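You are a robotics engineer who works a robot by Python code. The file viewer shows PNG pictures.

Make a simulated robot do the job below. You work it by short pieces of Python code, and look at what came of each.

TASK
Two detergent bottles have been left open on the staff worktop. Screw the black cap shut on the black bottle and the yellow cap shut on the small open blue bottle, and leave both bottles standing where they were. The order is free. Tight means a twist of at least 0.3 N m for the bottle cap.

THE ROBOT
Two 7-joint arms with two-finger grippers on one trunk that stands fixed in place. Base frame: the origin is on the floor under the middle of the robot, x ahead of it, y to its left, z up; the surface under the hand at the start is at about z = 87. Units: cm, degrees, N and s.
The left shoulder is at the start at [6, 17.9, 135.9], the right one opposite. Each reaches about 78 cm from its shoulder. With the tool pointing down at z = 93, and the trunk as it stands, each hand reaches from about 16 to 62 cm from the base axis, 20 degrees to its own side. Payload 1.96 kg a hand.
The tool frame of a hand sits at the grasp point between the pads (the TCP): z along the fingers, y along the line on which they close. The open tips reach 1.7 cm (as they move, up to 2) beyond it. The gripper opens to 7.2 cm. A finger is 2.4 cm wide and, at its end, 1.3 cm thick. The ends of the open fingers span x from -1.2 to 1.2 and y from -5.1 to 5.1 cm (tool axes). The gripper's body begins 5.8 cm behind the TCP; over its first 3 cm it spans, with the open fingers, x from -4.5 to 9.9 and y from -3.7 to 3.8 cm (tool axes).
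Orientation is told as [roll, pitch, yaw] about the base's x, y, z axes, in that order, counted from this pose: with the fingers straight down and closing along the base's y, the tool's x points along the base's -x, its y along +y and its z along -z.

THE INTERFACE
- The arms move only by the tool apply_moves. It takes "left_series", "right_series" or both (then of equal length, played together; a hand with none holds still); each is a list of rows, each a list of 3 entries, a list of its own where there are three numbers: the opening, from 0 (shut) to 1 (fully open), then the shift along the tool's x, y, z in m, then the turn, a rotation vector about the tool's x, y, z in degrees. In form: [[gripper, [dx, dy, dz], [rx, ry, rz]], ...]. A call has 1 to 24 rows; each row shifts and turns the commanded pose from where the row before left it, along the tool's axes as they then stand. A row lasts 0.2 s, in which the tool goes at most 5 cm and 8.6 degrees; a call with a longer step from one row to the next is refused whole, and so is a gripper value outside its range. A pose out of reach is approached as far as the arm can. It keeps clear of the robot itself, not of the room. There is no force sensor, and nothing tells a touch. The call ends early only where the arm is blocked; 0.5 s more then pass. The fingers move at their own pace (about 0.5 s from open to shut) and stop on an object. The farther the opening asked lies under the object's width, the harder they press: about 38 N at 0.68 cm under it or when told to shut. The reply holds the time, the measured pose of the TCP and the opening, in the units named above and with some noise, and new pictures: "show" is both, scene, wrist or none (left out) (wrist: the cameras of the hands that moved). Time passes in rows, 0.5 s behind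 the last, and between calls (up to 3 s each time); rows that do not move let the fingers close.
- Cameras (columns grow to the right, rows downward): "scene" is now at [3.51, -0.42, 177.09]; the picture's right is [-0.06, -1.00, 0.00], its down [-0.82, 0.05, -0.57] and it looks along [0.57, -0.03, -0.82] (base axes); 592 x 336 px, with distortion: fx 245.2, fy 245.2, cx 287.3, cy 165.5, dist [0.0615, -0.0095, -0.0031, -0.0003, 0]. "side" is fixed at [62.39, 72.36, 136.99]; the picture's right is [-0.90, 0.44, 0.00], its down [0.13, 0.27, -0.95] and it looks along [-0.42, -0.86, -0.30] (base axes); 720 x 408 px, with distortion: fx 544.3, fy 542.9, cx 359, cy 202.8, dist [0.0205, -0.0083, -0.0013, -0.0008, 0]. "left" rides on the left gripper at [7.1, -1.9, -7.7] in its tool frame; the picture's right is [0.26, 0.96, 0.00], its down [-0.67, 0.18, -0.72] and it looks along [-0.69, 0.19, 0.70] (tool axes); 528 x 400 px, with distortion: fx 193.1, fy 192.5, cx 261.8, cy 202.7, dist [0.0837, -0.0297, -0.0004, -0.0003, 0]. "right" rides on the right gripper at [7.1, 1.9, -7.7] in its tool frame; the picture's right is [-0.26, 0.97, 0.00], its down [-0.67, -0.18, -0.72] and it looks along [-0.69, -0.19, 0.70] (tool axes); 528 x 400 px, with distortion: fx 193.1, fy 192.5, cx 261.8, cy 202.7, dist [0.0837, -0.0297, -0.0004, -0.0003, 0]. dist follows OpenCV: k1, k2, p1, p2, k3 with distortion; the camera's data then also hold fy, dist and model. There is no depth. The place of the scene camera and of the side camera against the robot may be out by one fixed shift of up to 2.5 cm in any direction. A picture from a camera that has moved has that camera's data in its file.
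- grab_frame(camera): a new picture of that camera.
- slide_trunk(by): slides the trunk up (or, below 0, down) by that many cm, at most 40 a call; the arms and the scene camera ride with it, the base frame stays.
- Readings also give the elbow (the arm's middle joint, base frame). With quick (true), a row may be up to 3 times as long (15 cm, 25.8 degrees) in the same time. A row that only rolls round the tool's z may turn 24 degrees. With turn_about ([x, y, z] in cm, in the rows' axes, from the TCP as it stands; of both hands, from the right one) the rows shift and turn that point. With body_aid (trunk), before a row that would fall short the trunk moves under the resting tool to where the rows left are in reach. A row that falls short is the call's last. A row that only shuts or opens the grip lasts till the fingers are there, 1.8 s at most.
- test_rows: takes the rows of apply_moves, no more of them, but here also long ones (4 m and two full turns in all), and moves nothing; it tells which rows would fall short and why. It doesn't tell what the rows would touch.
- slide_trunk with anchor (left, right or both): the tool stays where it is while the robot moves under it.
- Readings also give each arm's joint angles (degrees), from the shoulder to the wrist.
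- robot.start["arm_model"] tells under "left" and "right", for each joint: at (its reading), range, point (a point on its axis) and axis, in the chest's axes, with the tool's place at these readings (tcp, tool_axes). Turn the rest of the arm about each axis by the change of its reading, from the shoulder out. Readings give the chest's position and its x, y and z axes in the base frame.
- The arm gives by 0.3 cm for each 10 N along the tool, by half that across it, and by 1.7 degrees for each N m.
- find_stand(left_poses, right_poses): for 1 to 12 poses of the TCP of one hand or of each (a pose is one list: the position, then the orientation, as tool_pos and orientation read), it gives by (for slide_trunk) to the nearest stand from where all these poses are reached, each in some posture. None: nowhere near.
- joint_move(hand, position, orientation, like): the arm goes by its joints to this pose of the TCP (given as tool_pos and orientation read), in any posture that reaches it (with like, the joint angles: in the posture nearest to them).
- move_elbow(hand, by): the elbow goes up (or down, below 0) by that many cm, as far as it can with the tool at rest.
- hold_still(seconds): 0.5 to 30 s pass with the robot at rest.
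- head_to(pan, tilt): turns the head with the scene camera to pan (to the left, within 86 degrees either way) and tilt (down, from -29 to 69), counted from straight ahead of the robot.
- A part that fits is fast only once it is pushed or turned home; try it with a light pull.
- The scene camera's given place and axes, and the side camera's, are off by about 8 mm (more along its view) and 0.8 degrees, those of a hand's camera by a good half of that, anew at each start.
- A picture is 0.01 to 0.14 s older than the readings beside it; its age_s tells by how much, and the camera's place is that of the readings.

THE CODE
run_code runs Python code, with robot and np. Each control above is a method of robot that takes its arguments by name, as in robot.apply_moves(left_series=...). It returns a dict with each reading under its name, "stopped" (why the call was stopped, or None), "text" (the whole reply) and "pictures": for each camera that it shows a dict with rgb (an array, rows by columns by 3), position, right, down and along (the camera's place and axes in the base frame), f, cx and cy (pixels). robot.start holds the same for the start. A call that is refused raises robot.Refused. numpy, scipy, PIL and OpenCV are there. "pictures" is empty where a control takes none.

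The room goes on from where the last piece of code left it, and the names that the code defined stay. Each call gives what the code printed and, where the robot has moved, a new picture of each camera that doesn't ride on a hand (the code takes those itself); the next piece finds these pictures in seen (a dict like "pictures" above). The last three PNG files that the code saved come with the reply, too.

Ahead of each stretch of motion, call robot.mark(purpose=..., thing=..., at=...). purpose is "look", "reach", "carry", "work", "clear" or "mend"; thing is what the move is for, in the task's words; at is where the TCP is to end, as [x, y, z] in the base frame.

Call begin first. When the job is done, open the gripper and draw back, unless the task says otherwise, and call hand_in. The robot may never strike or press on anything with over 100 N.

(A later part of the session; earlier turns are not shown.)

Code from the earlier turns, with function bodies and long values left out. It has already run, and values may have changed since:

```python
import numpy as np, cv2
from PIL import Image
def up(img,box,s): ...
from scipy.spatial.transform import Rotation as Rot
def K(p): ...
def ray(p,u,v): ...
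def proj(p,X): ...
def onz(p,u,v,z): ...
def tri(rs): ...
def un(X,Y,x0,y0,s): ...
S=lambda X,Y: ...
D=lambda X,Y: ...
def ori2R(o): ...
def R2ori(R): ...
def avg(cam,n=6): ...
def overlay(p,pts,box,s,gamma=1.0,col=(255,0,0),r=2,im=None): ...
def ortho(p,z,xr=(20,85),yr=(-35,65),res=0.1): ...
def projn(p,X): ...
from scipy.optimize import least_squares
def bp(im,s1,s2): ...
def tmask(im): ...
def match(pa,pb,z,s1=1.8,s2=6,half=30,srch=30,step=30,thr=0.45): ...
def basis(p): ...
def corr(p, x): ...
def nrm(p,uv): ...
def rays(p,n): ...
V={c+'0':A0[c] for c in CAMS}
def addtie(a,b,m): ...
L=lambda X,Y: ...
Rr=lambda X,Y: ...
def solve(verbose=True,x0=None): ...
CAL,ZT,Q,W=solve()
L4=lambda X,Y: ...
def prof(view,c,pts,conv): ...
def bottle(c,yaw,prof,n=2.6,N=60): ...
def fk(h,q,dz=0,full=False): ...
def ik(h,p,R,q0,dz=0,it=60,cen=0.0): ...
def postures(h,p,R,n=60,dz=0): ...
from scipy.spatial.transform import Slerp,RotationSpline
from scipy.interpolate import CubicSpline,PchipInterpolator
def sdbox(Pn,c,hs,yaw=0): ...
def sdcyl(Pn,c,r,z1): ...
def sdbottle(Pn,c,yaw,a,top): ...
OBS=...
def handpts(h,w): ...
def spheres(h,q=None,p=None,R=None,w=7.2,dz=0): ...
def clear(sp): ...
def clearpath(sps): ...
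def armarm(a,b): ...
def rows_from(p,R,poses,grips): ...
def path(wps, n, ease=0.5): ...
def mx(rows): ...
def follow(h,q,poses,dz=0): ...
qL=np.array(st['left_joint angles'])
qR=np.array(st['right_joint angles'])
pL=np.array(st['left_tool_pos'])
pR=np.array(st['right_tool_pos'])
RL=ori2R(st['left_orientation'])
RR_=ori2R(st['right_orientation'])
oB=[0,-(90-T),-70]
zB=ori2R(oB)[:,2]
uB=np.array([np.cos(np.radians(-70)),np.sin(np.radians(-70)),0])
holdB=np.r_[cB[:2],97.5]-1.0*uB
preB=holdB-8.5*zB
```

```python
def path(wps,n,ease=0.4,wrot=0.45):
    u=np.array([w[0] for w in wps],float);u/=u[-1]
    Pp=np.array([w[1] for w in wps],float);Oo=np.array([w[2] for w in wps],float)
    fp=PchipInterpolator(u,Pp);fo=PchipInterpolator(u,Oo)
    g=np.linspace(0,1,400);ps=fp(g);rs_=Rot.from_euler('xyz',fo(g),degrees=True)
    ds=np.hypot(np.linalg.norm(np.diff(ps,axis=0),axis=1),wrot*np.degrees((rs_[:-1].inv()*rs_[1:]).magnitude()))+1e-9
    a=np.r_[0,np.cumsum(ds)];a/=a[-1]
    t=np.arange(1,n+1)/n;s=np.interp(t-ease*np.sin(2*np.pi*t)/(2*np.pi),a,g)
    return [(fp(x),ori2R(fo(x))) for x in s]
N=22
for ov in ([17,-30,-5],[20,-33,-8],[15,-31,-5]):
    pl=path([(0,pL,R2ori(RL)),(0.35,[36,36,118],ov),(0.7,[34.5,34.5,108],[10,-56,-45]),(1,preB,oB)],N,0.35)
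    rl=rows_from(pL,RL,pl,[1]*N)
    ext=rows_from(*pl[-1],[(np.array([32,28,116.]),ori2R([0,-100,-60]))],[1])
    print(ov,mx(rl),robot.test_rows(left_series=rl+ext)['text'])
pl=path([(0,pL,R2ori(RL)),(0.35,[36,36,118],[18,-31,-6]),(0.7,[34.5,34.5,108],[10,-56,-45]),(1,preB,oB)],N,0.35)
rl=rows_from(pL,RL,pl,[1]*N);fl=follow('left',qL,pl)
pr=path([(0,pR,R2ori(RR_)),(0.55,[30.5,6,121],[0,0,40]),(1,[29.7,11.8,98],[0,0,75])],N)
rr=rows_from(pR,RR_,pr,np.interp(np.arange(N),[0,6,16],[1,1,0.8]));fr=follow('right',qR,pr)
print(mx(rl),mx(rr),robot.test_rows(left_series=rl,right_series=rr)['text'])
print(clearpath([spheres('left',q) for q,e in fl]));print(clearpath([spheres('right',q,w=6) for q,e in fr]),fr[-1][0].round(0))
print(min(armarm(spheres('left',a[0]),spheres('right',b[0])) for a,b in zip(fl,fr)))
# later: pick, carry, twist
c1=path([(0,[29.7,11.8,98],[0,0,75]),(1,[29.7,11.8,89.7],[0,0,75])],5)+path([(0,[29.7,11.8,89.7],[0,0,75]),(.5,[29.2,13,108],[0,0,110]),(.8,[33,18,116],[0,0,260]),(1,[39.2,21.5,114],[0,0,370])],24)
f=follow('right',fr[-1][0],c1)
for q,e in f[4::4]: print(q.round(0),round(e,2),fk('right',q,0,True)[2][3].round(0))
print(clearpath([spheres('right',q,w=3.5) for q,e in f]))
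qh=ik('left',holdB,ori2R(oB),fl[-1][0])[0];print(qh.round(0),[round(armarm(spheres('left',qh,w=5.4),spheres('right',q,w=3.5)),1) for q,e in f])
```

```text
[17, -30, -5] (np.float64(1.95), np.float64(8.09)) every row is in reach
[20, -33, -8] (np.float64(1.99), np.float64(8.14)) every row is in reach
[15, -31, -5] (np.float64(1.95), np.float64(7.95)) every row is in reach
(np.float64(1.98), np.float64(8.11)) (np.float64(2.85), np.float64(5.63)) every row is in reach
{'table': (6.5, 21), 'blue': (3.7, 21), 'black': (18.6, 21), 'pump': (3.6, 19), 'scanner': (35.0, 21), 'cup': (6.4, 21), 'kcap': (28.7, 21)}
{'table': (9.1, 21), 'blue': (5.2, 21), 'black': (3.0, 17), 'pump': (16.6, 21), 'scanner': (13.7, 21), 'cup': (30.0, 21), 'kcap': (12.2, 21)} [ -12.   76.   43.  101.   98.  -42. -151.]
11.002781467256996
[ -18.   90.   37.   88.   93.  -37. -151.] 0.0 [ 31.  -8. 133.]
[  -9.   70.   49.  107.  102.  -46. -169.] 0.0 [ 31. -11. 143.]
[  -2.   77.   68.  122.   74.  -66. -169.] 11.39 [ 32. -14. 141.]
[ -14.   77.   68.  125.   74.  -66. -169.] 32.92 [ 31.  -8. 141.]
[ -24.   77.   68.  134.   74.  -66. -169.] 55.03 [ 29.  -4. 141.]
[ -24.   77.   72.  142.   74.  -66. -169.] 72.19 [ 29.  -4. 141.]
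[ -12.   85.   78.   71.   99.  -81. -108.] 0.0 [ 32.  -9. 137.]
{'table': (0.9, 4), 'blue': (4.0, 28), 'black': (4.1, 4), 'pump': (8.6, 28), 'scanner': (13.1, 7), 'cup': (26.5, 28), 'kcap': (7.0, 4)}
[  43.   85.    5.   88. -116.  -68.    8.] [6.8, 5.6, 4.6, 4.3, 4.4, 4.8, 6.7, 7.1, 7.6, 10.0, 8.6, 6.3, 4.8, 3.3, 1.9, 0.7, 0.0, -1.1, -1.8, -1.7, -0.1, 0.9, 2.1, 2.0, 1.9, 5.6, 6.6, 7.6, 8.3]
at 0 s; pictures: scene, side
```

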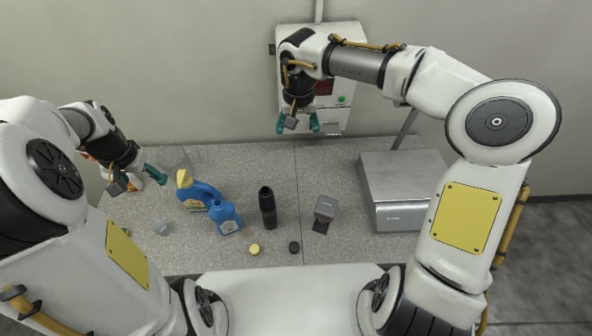

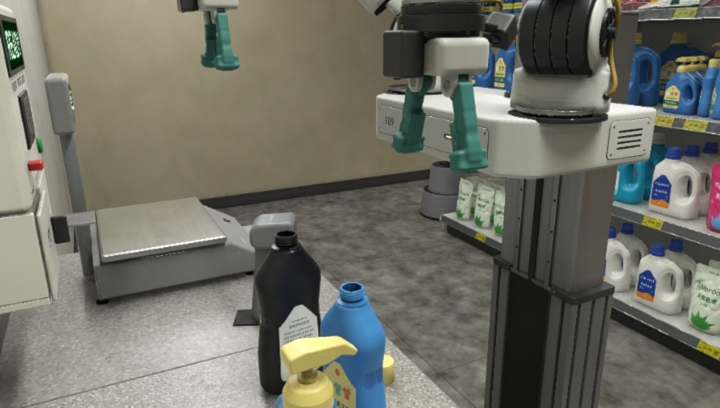

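```python
CMD={'left':[pL.copy(),RL.copy(),1.0],'right':[pR.copy(),RR_.copy(),1.0]}
LAST={};LOG=[]
def report(r):
    LAST.clear();LAST.update(r);LOG.append({k:v for k,v in r.items() if k!='pictures'})
    print('t',r.get('time'),'stopped',r['stopped'],'chest',r.get('chest position'))
    for h in ('left','right'):
        p=np.array(r[h+'_tool_pos']);R=ori2R(r[h+'_orientation'])
        print(h,p,r[h+'_orientation'],'w',r[h+'_grip_width'],'err',(p-CMD[h][0]).round(2),np.degrees(Rot.from_matrix(R@CMD[h][1].T).as_rotvec()).round(2),'q',r[h+'_joint angles'],'elb',r[h+'_elbow'])
def go(left=None,right=None,gl=None,gr=None,**kw):
    a={};ends={}
    for h,ps,g in (('left',left,gl),('right',right,gr)):
        if ps is None: continue
        g=CMD[h][2] if g is None else g
        g=np.broadcast_to(g,len(ps));a[h+'_series']=rows_from(CMD[h][0],CMD[h][1],ps,g);ends[h]=[np.array(ps[-1][0],float),ps[-1][1],float(g[-1])]
    r=robot.apply_moves(**a,**kw);CMD.update(ends);report(r)
    if r['stopped']: print(r['text'])
    return r
def snap(cam,n=4):
    p,_=avg(cam,n)
    for h in ('left','right'):
        p[h+'_p']=np.array(LAST[h+'_tool_pos']);p[h+'_R']=ori2R(LAST[h+'_orientation'])
    return p
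pr=path([(0,pR,R2ori(RR_)),(0.55,[30,6.5,121],[0,0,32]),(1,[29.7,11.8,98],[0,0,55])],N)
fr=follow('right',qR,pr);print(clearpath([spheres('right',q,w=6) for q,e in fr]),fr[-1][0].round(0))
robot.mark(purpose='reach',thing='yellow cap (right hand) and small blue bottle (left hand)',at=[29.7,11.8,98])
r=go(pl,pr,1,np.interp(np.arange(N),[0,6,16],[1,1,0.8]))
V['left1']=snap('left');V['right1']=snap('right');V['side1']=snap('side');V['scene1']=snap('scene')
Image.fromarray(up(V['left1']['rgb'],(0,0,528,400),2.5)).save('a.png')
Image.fromarray(up(V['right1']['rgb'],(0,0,528,400),2.5)).save('b.png')
```

```text
{'table': (9.1, 21), 'blue': (5.6, 21), 'black': (3.2, 17), 'pump': (17.1, 21), 'scanner': (14.7, 14), 'cup': (29.4, 21), 'kcap': (11.0, 21)} [ -14.   75.   41.  101.  101.  -40. -131.]
t 5.8 stopped None chest [0.3, 0.3, 135.76]
left [ 35.99  30.01 100.49] [-0.3, -69.8, -69.5] w 7.22 err [-0.11  0.06  0.08] [0.15 0.17 0.22] q [47.4, 80.2, -3.1, 87.9, -119.9, -78.2, 9.2] elb [24.31, 37.91, 136.73]
right [29.57 11.98 97.97] [-0.1, 0.1, 55.0] w 5.78 err [-0.13  0.18 -0.03] [-0.14 -0.02  0.  ] q [-14.4, 74.5, 41.0, 102.0, 99.8, -40.1, -130.3] elb [31.28, -8.83, 140.5]
at 6 s; pictures: scene, side, a.png, b.png
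```

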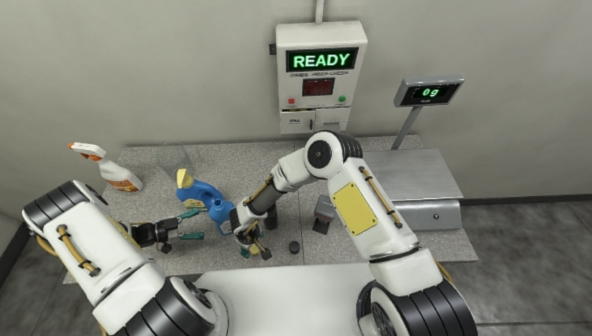

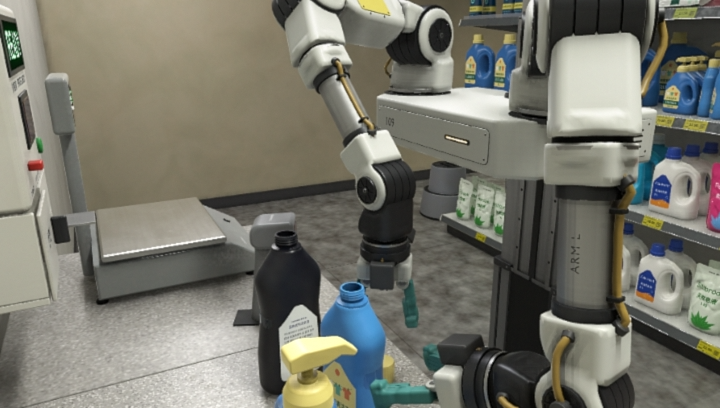

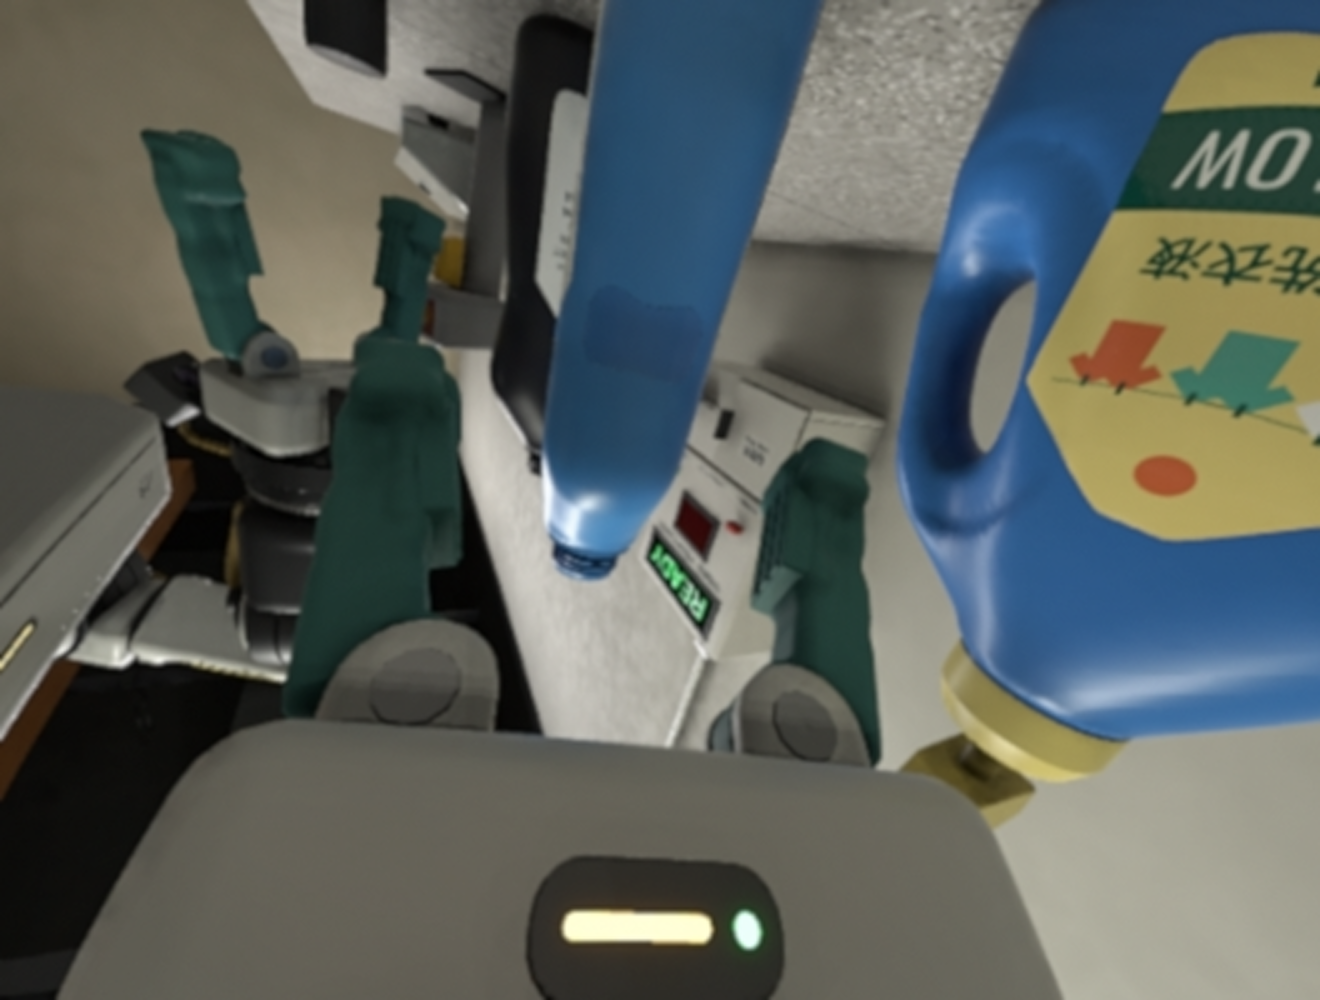

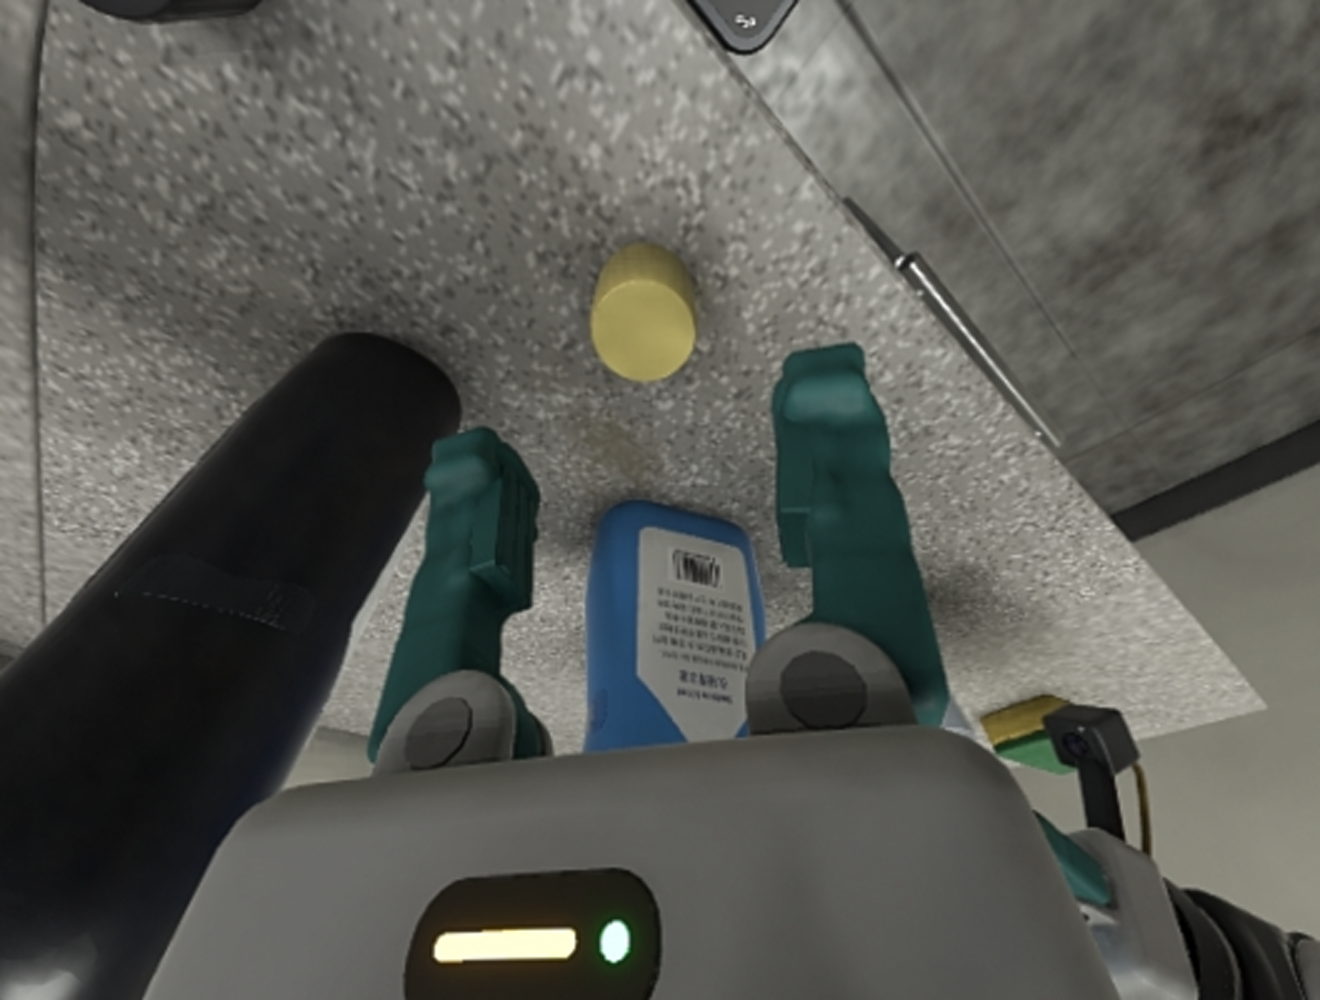

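```python
def newties(v,others,**kw):
    pv=corr(V[v],CAL[V[v]['cam']])
    for o in others:
        po=W[o] if o in W else corr(V[o],CAL[V[o]['cam']])
        m=match(pv,po,ZT,srch=12,thr=0.55,**kw)
        if m:
            d=np.array([x[4]-x[3] for x in m]);print(v,o,len(m),np.mean([x[2] for x in m]).round(2),np.median(d,0).round(2),d.std(0).round(2))
        addtie(v,o,m)
newties('right1',['scene0','left0','side0','scene1'])
newties('left1',['right0','left0'])
newties('scene1',['scene0']);newties('side1',['side0'])
for k in ('right0','right1','left0','left1'):
    h=V[k]['cam'];print(k,(V[k][h+'_R'].T@(V[k]['position']-V[k][h+'_p'])).round(2),(V[k][h+'_R'].T@V[k]['along']).round(4),(V[k][h+'_R'].T@V[k]['right']).round(4))
print(V['scene0']['position'],V['scene1']['position'],V['scene0']['along'],V['scene1']['along'])
CAL,ZT,Q,W=solve()
Image.fromarray(overlay(W['right1'],[],(220,85,300,165),12)).save('a.png')
Image.fromarray(overlay(W['left1'],[],(40,0,360,250),4.5,0.7)).save('b.png')
Image.fromarray(overlay(W['side1'],[],(310,240,480,408),6,0.7)).save('c.png')
```

```text
right1 scene0 13 0.7 [-0.07 -0.    0.  ] [0.07 0.09 0.  ]
right1 left0 11 0.79 [-0.02  0.12  0.  ] [0.01 0.07 0.  ]
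right1 side0 1 0.59 [-0.16 -0.17  0.  ] [0. 0. 0.]
right1 scene1 7 0.67 [-0.11 -0.05  0.  ] [0.05 0.06 0.  ]
left1 right0 8 0.66 [ 0.81 -0.9   0.  ] [0.12 0.09 0.  ]
left1 left0 10 0.72 [ 0.89 -1.01  0.  ] [0.15 0.12 0.  ]
scene1 scene0 177 0.9 [0.02 0.02 0.  ] [0.03 0.02 0.  ]
side1 side0 110 0.99 [ 0.01 -0.02  0.  ] [0.   0.01 0.  ]
right0 [ 7.1   1.94 -7.69] [-0.6916 -0.1874  0.6975] [-0.2625  0.965  -0.001 ]
right1 [ 7.14  1.85 -7.7 ] [-0.6893 -0.1867  0.7   ] [-0.2612  0.9653  0.0002]
left0 [ 6.96 -1.76 -7.63] [-0.6916  0.1896  0.697 ] [ 0.2628  0.9648 -0.0017]
left1 [ 7.16 -1.88 -7.71] [-0.6909  0.1876  0.6982] [ 0.261   0.9653 -0.0011]
[  3.51  -0.42 177.09] [  3.49  -0.23 176.98] [ 0.5685 -0.0325 -0.822 ] [ 0.5686 -0.0334 -0.8219]
scene [-0.94 -0.74 -0.44 -0.08 -0.73  0.05] sd [0.2  0.23 0.13 0.13 0.12 0.09]
side [-0.69  1.5  -0.8   0.23 -0.12  0.51] sd [0.18 0.16 0.21 0.09 0.13 0.08]
left [ 0.48 -0.15  0.22  0.22  0.28  0.18] sd [0.04 0.11 0.06 0.07 0.09 0.07]
right [ 0.24 -0.15  0.4   0.16 -0.16 -0.09] sd [0.05 0.1  0.06 0.09 0.09 0.08]
z 86.73 0.08
{'hinge': array([ 0.97,  2.51, -4.82]), 'tip': array([1.27, 4.86, 1.78]), 'tipc': array([-0.02,  4.68,  1.7 ]), 'tipe': array([1.18, 4.54, 1.57])}
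blue [ 39.2   21.55 108.06] [0.09 0.08 0.14]
black [ 41.94   6.55 110.1 ] [0.13 0.22 0.15]
{'prior': 0.5, ('scene0', 'side0'): 0.1, ('scene0', 'left0'): 0.1, ('scene0', 'right0'): 0.4, ('side0', 'left0'): 0.2, ('side0', 'right0'): 0.1, ('left0', 'right0'): 0.1, ('right1', 'scene0'): 0.3, ('right1', 'left0'): 0.1, ('right1', 'scene1'): 0.2, ('left1', 'right0'): 0.4, ('left1', 'left0'): 0.5, ('scene1', 'scene0'): 0.1, ('side1', 'side0'): 0.0, 'hinge': 0.4, 'tip': 0.7, 'tipc': 0.5, 'tipe': 0.4, 'blue': 0.7, 'black': 0.6}
at 6 s; pictures: a.png, b.png, c.png
```

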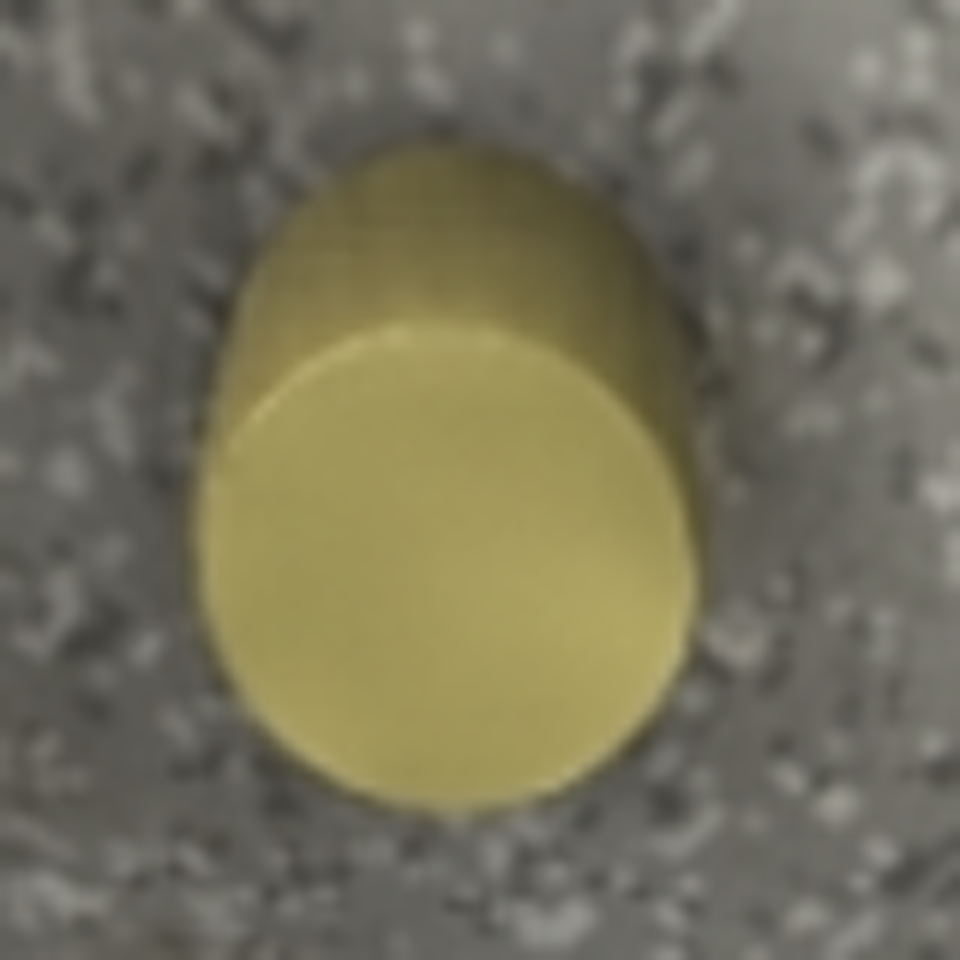

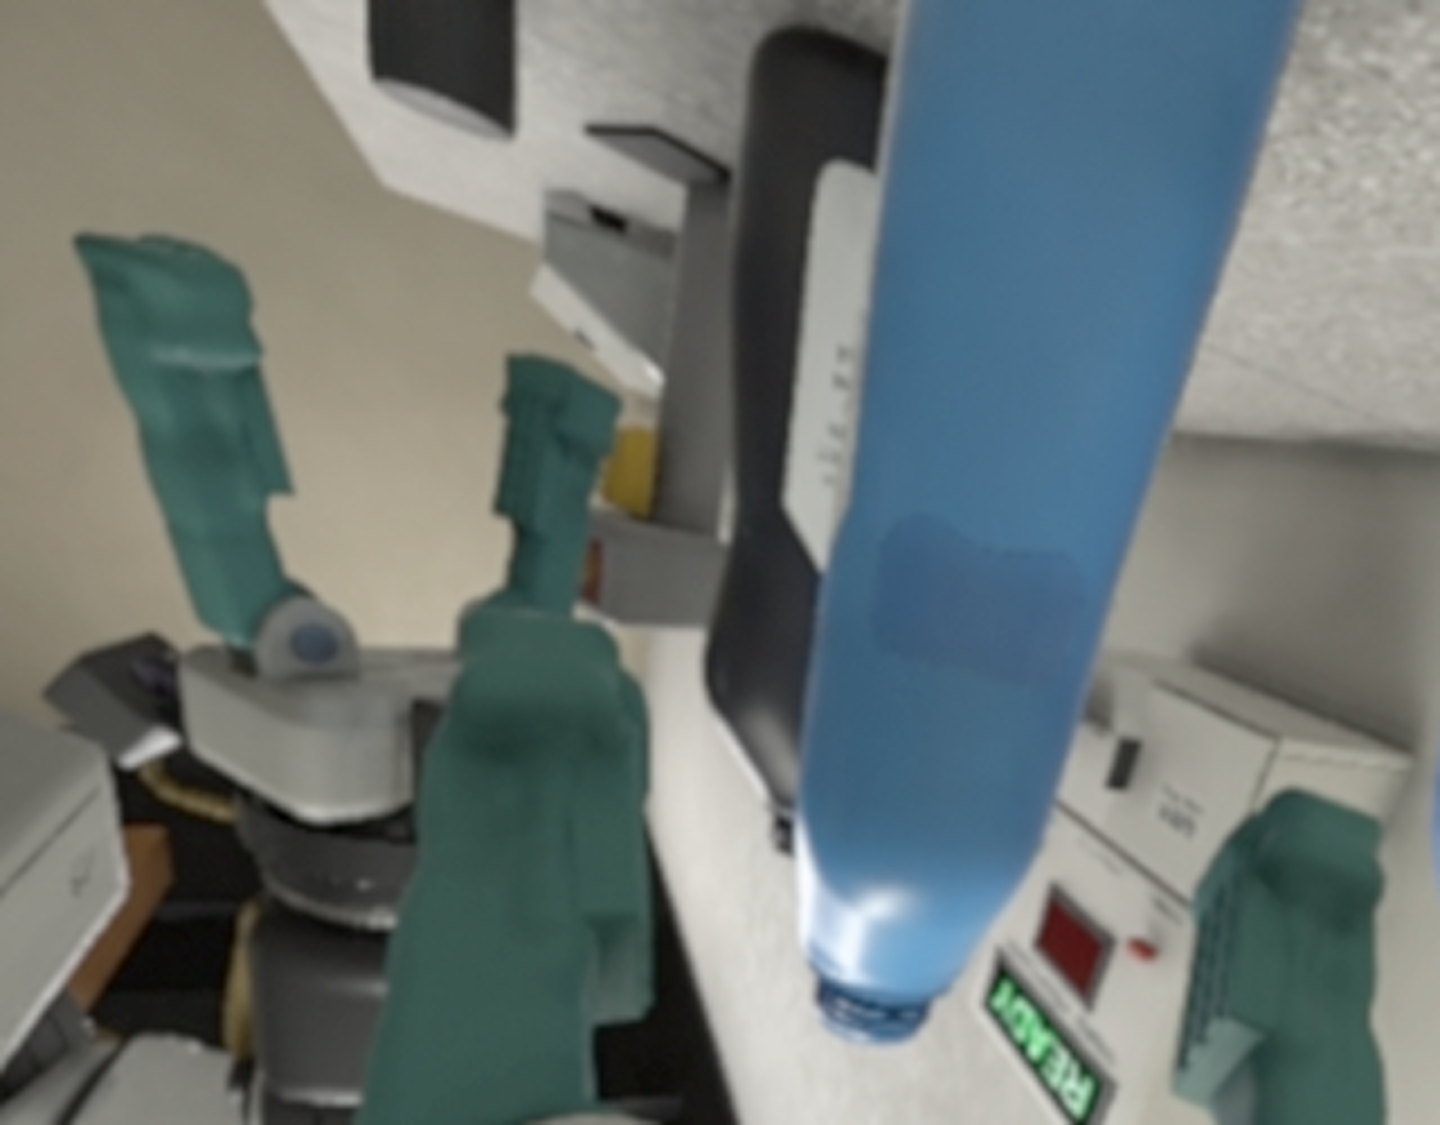

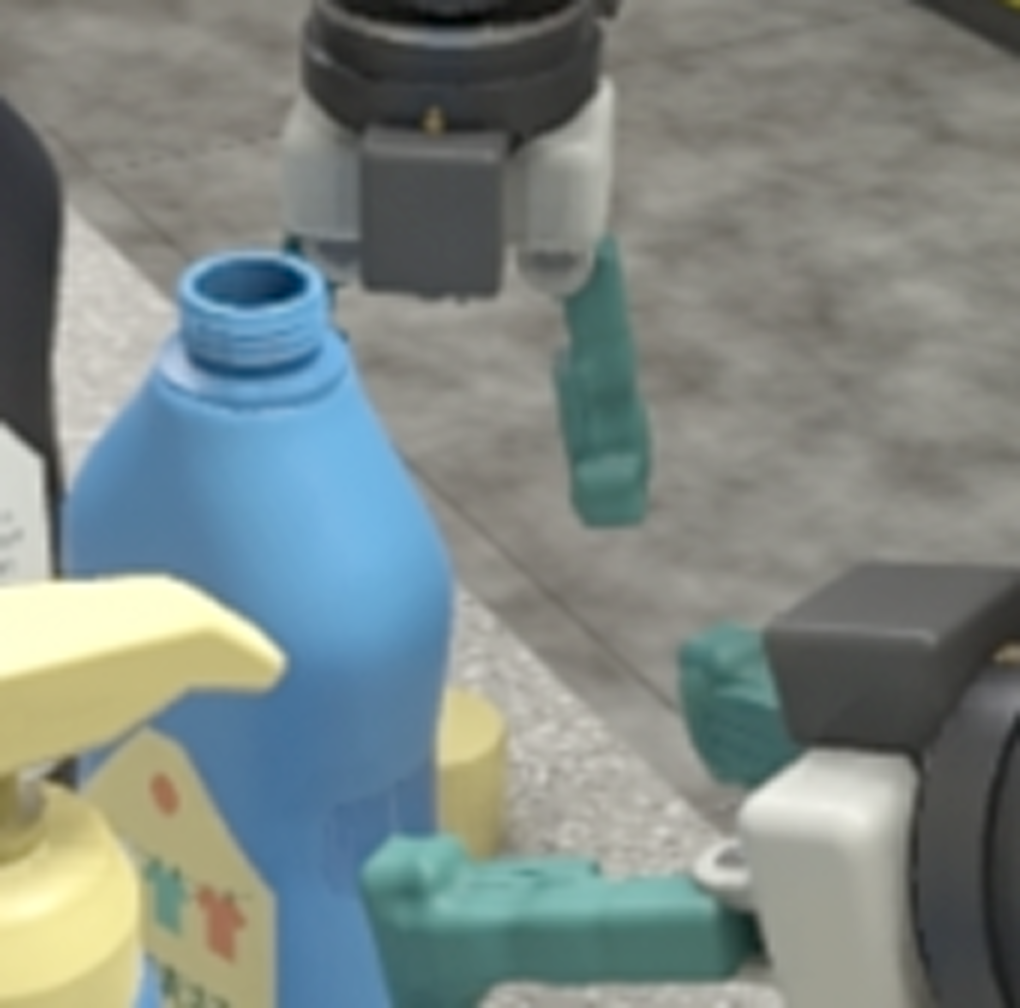

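```python
def circ_res(p,uv,c,r,z):
    return np.array([np.linalg.norm(onz(p,u,v,z)[:2]-c[:2])-r for u,v in uv])
C1=lambda X,Y:un(X,Y,220,85,12)
top=[C1(*q) for q in [(200,540),(262,722),(450,814),(620,742),(698,590),(645,430),(440,320),(290,373)]]
bot=[C1(*q) for q in [(440,143),(300,208),(590,203),(665,310),(245,305)]]
def f(x):
    c=x[:2];return np.r_[circ_res(W['right1'],top,c,x[2],x[3]),circ_res(W['right1'],bot,c,x[2],ZT)]
s=least_squares(f,[29.7,11.8,1.7,90.2]);print('ycap',s.x.round(2),s.fun.round(2),'scene',onz(W['scene0'],*S(622,594),s.x[3]))
YC=s.x
B1=lambda X,Y:un(X,Y,40,0,4.5)
def edgefit(p,pairs,c,yaw,conv,a=4.1,e=3):
    u=np.array([np.cos(np.radians(yaw)),np.sin(np.radians(yaw)),0]);n=np.array([-u[1],u[0],0])
    for ql,qr in pairs:
        dd=[ray(p,*conv(*q)) for q in (ql,qr)]
        def g(x):
            pts=bottle(c+x[0]*n,yaw,[(0,a,x[1],e)],N=400);out=[]
            for (o,d) in dd:
                m=np.array([-d[1],d[0]]);m/=np.linalg.norm(m);v=(pts[:,:2]-o[:2])@m
                out.append(v.max() if abs(v.max())<abs(v.min()) else v.min())
            return out
        s=least_squares(g,[0,2.5]);zs=[o[2]+d[2]*(((c-o)@u-1.5)/(d@u)) for o,d in dd]
        print('offset along',n.round(2),s.x.round(2),'z',np.round(zs,1))
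edgefit(W['left1'],[((903,20),(1262,110)),((880,200),(1207,310)),((856,450),(1134,545)),((815,640),(1075,735))],Q['blue'],-70,B1)
print('neck',onz(W['left1'],*B1(873,1005),Q['blue'][2]-0.8),proj(W['left1'],[Q['blue']-[0,0,.8]]),B1(873,1005))
# label corners of the blue bottle's back face
R25=lambda X,Y:un(X,Y,0,0,2.5);S12=lambda X,Y:un(X,Y,195,170,12)
for a,b in (((640,528),(528,697)),((742,548),(352,772)),((638,672),(478,612))):
    print(tri([ray(W['right1'],*R25(*a)),ray(W['scene0'],*S12(*b))]))
```

```text
ycap [29.9  11.84  1.7  89.98] [-0.02 -0.02  0.03 -0.02  0.02 -0.02  0.02  0.    0.02  0.01 -0.03  0.    0.  ] scene [29.80547365 11.85592735 89.98185319]
offset along [0.94 0.34 0.  ] [0.03 2.67] z [90.7 90.2]
offset along [0.94 0.34 0.  ] [0.08 2.67] z [92.7 92.7]
offset along [0.94 0.34 0.  ] [0.14 2.54] z [96.  96.2]
offset along [0.94 0.34 0.  ] [0.01 2.62] z [99.2 99.8]
neck [ 38.94395745  22.19139277 107.26019532] [[233.99944094 219.64994882]] (233.61111111111111, 222.94444444444446)
(array([37.81, 17.92, 89.55]), [0.06, 0.06])
(array([35.9 , 23.16, 89.21]), [0.02, 0.02])
(array([37.67, 18.05, 96.85]), [0.0, 0.0])
at 6 s; pictures: none, as the robot has not moved
```

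```python
def line(p0,R0_,p1,R1,n,ease=0.6):
    t=np.arange(1,n+1)/n;s=t-ease*np.sin(2*np.pi*t)/(2*np.pi);sl=Slerp([0,1],Rot.from_matrix([R0_,R1]))
    return [(np.array(p0)*(1-x)+np.array(p1)*x,sl(min(1,x)).as_matrix()) for x in s]
def to(h,p,R,n,ease=0.6): return line(CMD[h][0],CMD[h][1],p,R,n,ease)
cB=np.array([39.27,21.57,108.06])
holdB=np.r_[cB[:2],97.5]-1.0*uB
offL=np.array([-0.1,0.05,0.05]);offR=np.array([-0.12,0.16,-0.02])
robot.mark(purpose='reach',thing='yellow cap (right hand) and small blue bottle (left hand)',at=[29.9,11.8,89.4])
r=go(to('left',holdB-offL,ori2R(oB),7),to('right',np.array([29.88,11.84,89.4])-offR,ori2R([0,0,55]),7),1,0.8)
V['left2']=snap('left');V['right2']=snap('right');V['side2']=snap('side')
for k in ('left2','right2','side2'): W[k]=corr(V[k],CAL[V[k]['cam']])
cap=bottle(YC,0,[(ZT,1.7,1.7,2),(YC[3],1.7,1.7,2)])
Image.fromarray(overlay(W['left2'],bottle(cB,-70,[(z,4.1,2.58,3) for z in (96,98,100)]),(80,0,440,330),3,0.7,r=1)).save('a.png')
Image.fromarray(overlay(W['right2'],cap,(130,80,400,330),4,0.8,r=1)).save('b.png')
```

```text
t 7.6 stopped None chest [0.21, 0.34, 136.12]
left [38.98 22.36 97.51] [-0.3, -69.8, -69.5] w 7.22 err [-0.05 -0.1   0.06] [0.15 0.17 0.22] q [41.9, 85.6, 3.6, 88.5, -114.1, -68.9, 7.3] elb [26.31, 35.88, 134.7]
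right [30.08 11.72 89.51] [0.0, 0.1, 55.0] w 5.78 err [0.08 0.04 0.09] [-0.08  0.06 -0.  ] q [-19.3, 89.2, 35.4, 87.6, 94.9, -35.6, -131.1] elb [30.99, -7.09, 133.71]
at 8 s; pictures: scene, side, a.png, b.png
```

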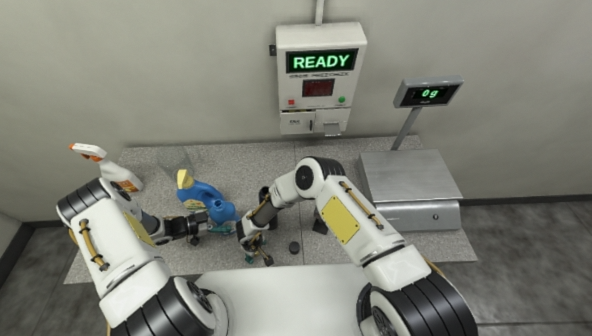

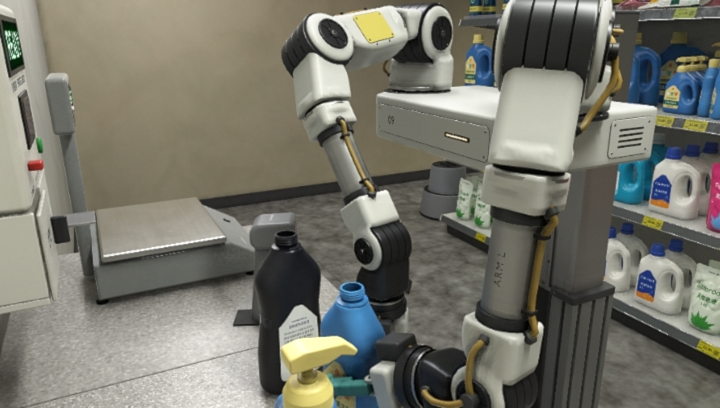

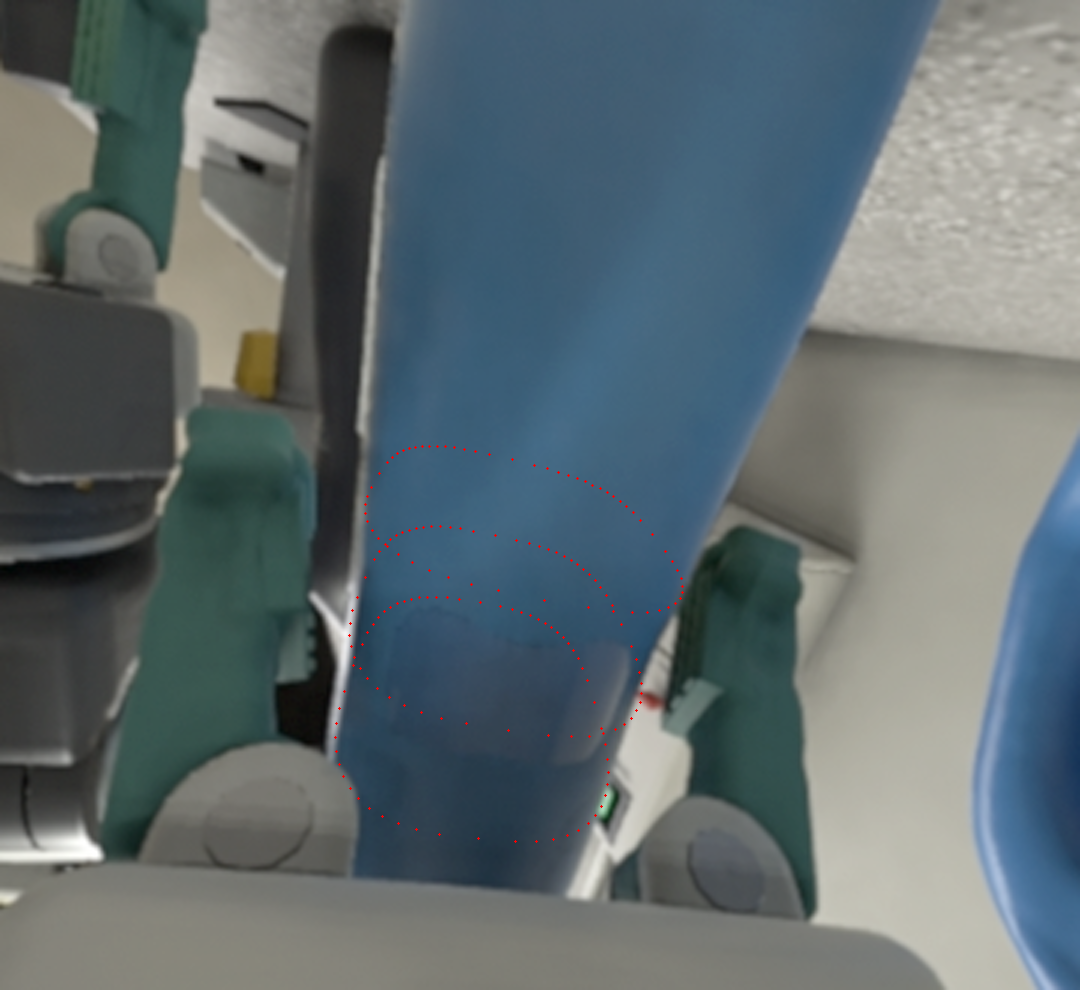

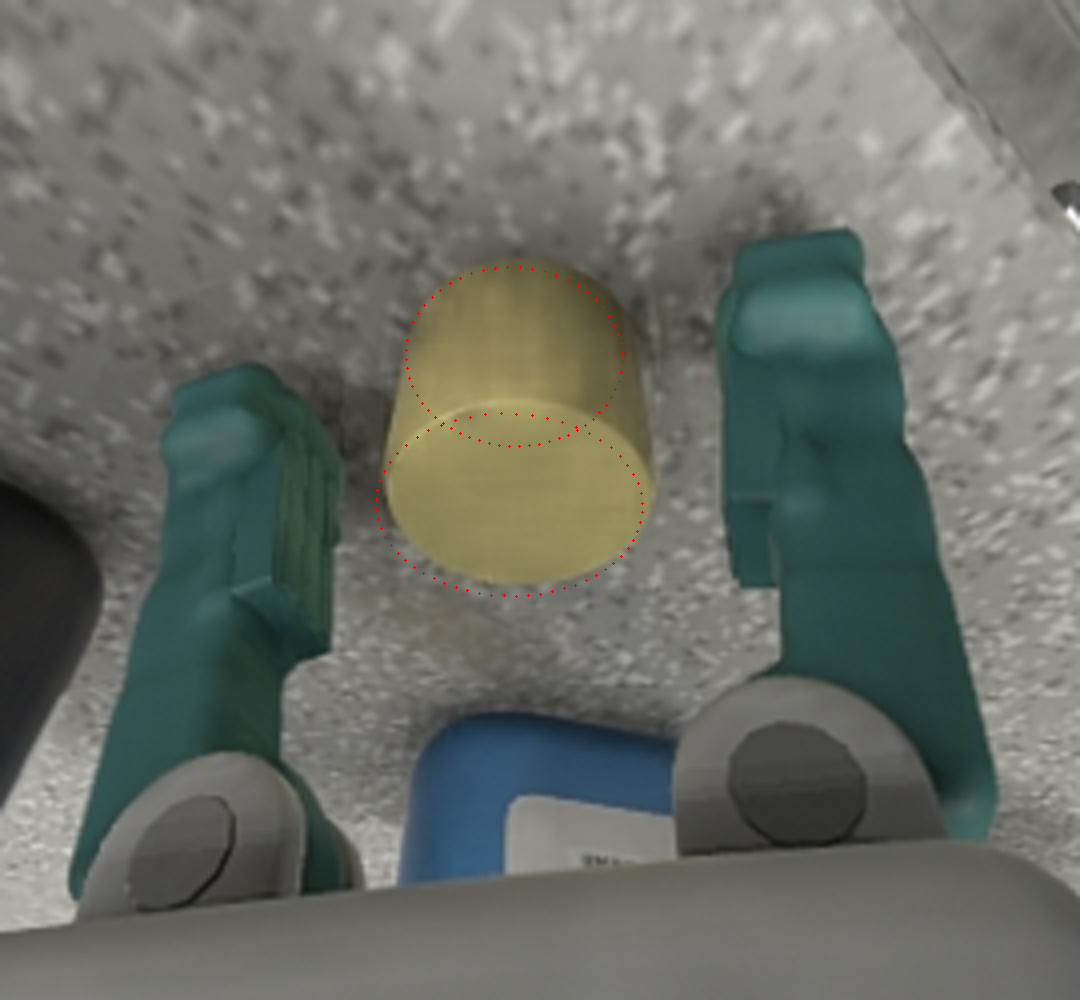

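```python
def nomcam(h):
    s=1 if h=='right' else -1
    al=np.array([-0.6908,-s*0.1877,0.6983]);al/=np.linalg.norm(al);ri=np.array([-s*0.2622,0.965,0]);ri-=al*(ri@al);ri/=np.linalg.norm(ri)
    return np.array([7.1,s*1.89,-7.69]),ri,np.cross(al,ri),al
def posed(v,p=np.zeros(3),R=np.eye(3),cal=True):
    q={k:x for k,x in v.items() if k!='B'};a=nomcam(v['cam'])
    q['position']=p+R@a[0];q['right'],q['down'],q['along']=R@a[1],R@a[2],R@a[3]
    return corr(q,CAL[v['cam']]) if cal else q
C2=lambda X,Y:un(X,Y,130,80,4)
top=[C2(*q) for q in [(388,490),(425,553),(520,583),(615,555),(654,490),(610,424),(520,399),(435,424)]]
bot=[C2(*q) for q in [(520,258),(450,280),(590,279)]]
t=posed(V['right2'])
s=least_squares(lambda x:np.r_[circ_res(t,top,x[:2],1.7,x[2]),circ_res(t,bot,x[:2],1.7,x[3])],[0,0,-.6,2.6]);print(s.x.round(2),s.fun.round(2))
s=least_squares(lambda x:np.r_[circ_res(t,top,x[:2],x[3],x[2]),circ_res(t,bot,x[:2],x[3],2.72)],[0,0,-.6,1.7]);print(s.x.round(2),s.fun.round(2))
# the pads' upper corners, which are mirror images of each other
def sym(t,a,b):
    s=least_squares(lambda x:np.r_[projn(t,x*[1,-1,1])[0]-a,projn(t,x)[0]-b],[1,3,-1]);print(s.x.round(2),s.fun.round(1))
sym(t,C2(272,580),C2(727,498));sym(t,C2(331,648),C2(742,585));sym(t,C2(180,853),C2(797,783))
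A2=lambda X,Y:un(X,Y,80,0,3);tl=posed(V['left2'],np.array([0,0,0.])+CMD['left'][0],CMD['left'][1])
edgefit(tl,[((381,300),(765,400)),((368,480),(690,570)),((350,640),(626,715))],CMD['left'][0]+uB,-70,A2)
```

```text
[-0.11  0.04 -0.36  2.84] [ 0.01 -0.01  0.01 -0.02  0.01  0.    0.01 -0.03  0.    0.01 -0.01]
[-0.03  0.07 -0.44  1.68] [ 0.01 -0.01  0.01 -0.02  0.01  0.01  0.01 -0.03  0.    0.01 -0.01]
[ 1.    2.5  -1.94] [-0.  -0.1  0.   0.1]
[-0.55  2.54 -1.86] [ 0.   0.2 -0.  -0.2]
[ 1.12  2.47 -4.86] [-0. -0.  0.  0.]
offset along [0.94 0.34 0.  ] [-0.12  2.66] z [93.4 93.3]
offset along [0.94 0.34 0.  ] [-0.13  2.56] z [95.8 96.1]
offset along [0.94 0.34 0.  ] [-0.19  2.47] z [98.5 99.2]
at 8 s; pictures: none, as the robot has not moved
```

```python
nB=np.array([-uB[1],uB[0],0])
robot.mark(purpose='reach',thing='grip the yellow cap and hold the small blue bottle',at=[29.9,11.8,89.4])
pl_=CMD['left'][0]-0.12*nB;pr_=CMD['right'][0]+CMD['right'][1]@[-0.06,0.04,0.05]
r=go(to('left',pl_,CMD['left'][1],2)+[(pl_,CMD['left'][1])]*4,to('right',pr_,CMD['right'][1],2)+[(pr_,CMD['right'][1])]*4,[.9,.8,.72,.65,.6,.6],[.68,.56,.47,.38,.3,.3])
V['left3']=snap('left');V['right3']=snap('right');V['side3']=snap('side')
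for k in ('left3','right3','side3'): W[k]=corr(V[k],CAL[V[k]['cam']])
Image.fromarray(overlay(W['left3'],[],(80,0,440,330),3,0.7,r=1)).save('a.png')
Image.fromarray(overlay(W['right3'],[],(130,80,400,330),4,0.8,r=1)).save('b.png')
Image.fromarray(np.hstack([overlay(W[k],[],(320,265,390,335),10,0.8) for k in ('side2','side3')])).save('c.png')
```

```text
t 9.8 stopped None chest [0.21, 0.33, 136.12]
left [38.8  22.48 97.48] [0.0, -70.0, -70.3] w 5.19 err [-0.12  0.06  0.03] [ 0.   0.  -0.3] q [41.8, 85.8, 3.4, 88.1, -114.5, -69.3, 7.4] elb [26.64, 35.6, 134.66]
right [29.89 11.79 89.38] [0.1, 0.2, 55.1] w 3.6 err [-0.11  0.04  0.01] [-0.11  0.2   0.1 ] q [-19.2, 89.4, 35.3, 87.3, 94.8, -35.4, -131.2] elb [31.0, -7.04, 133.44]
at 10 s; pictures: scene, side, a.png, b.png, c.png
```

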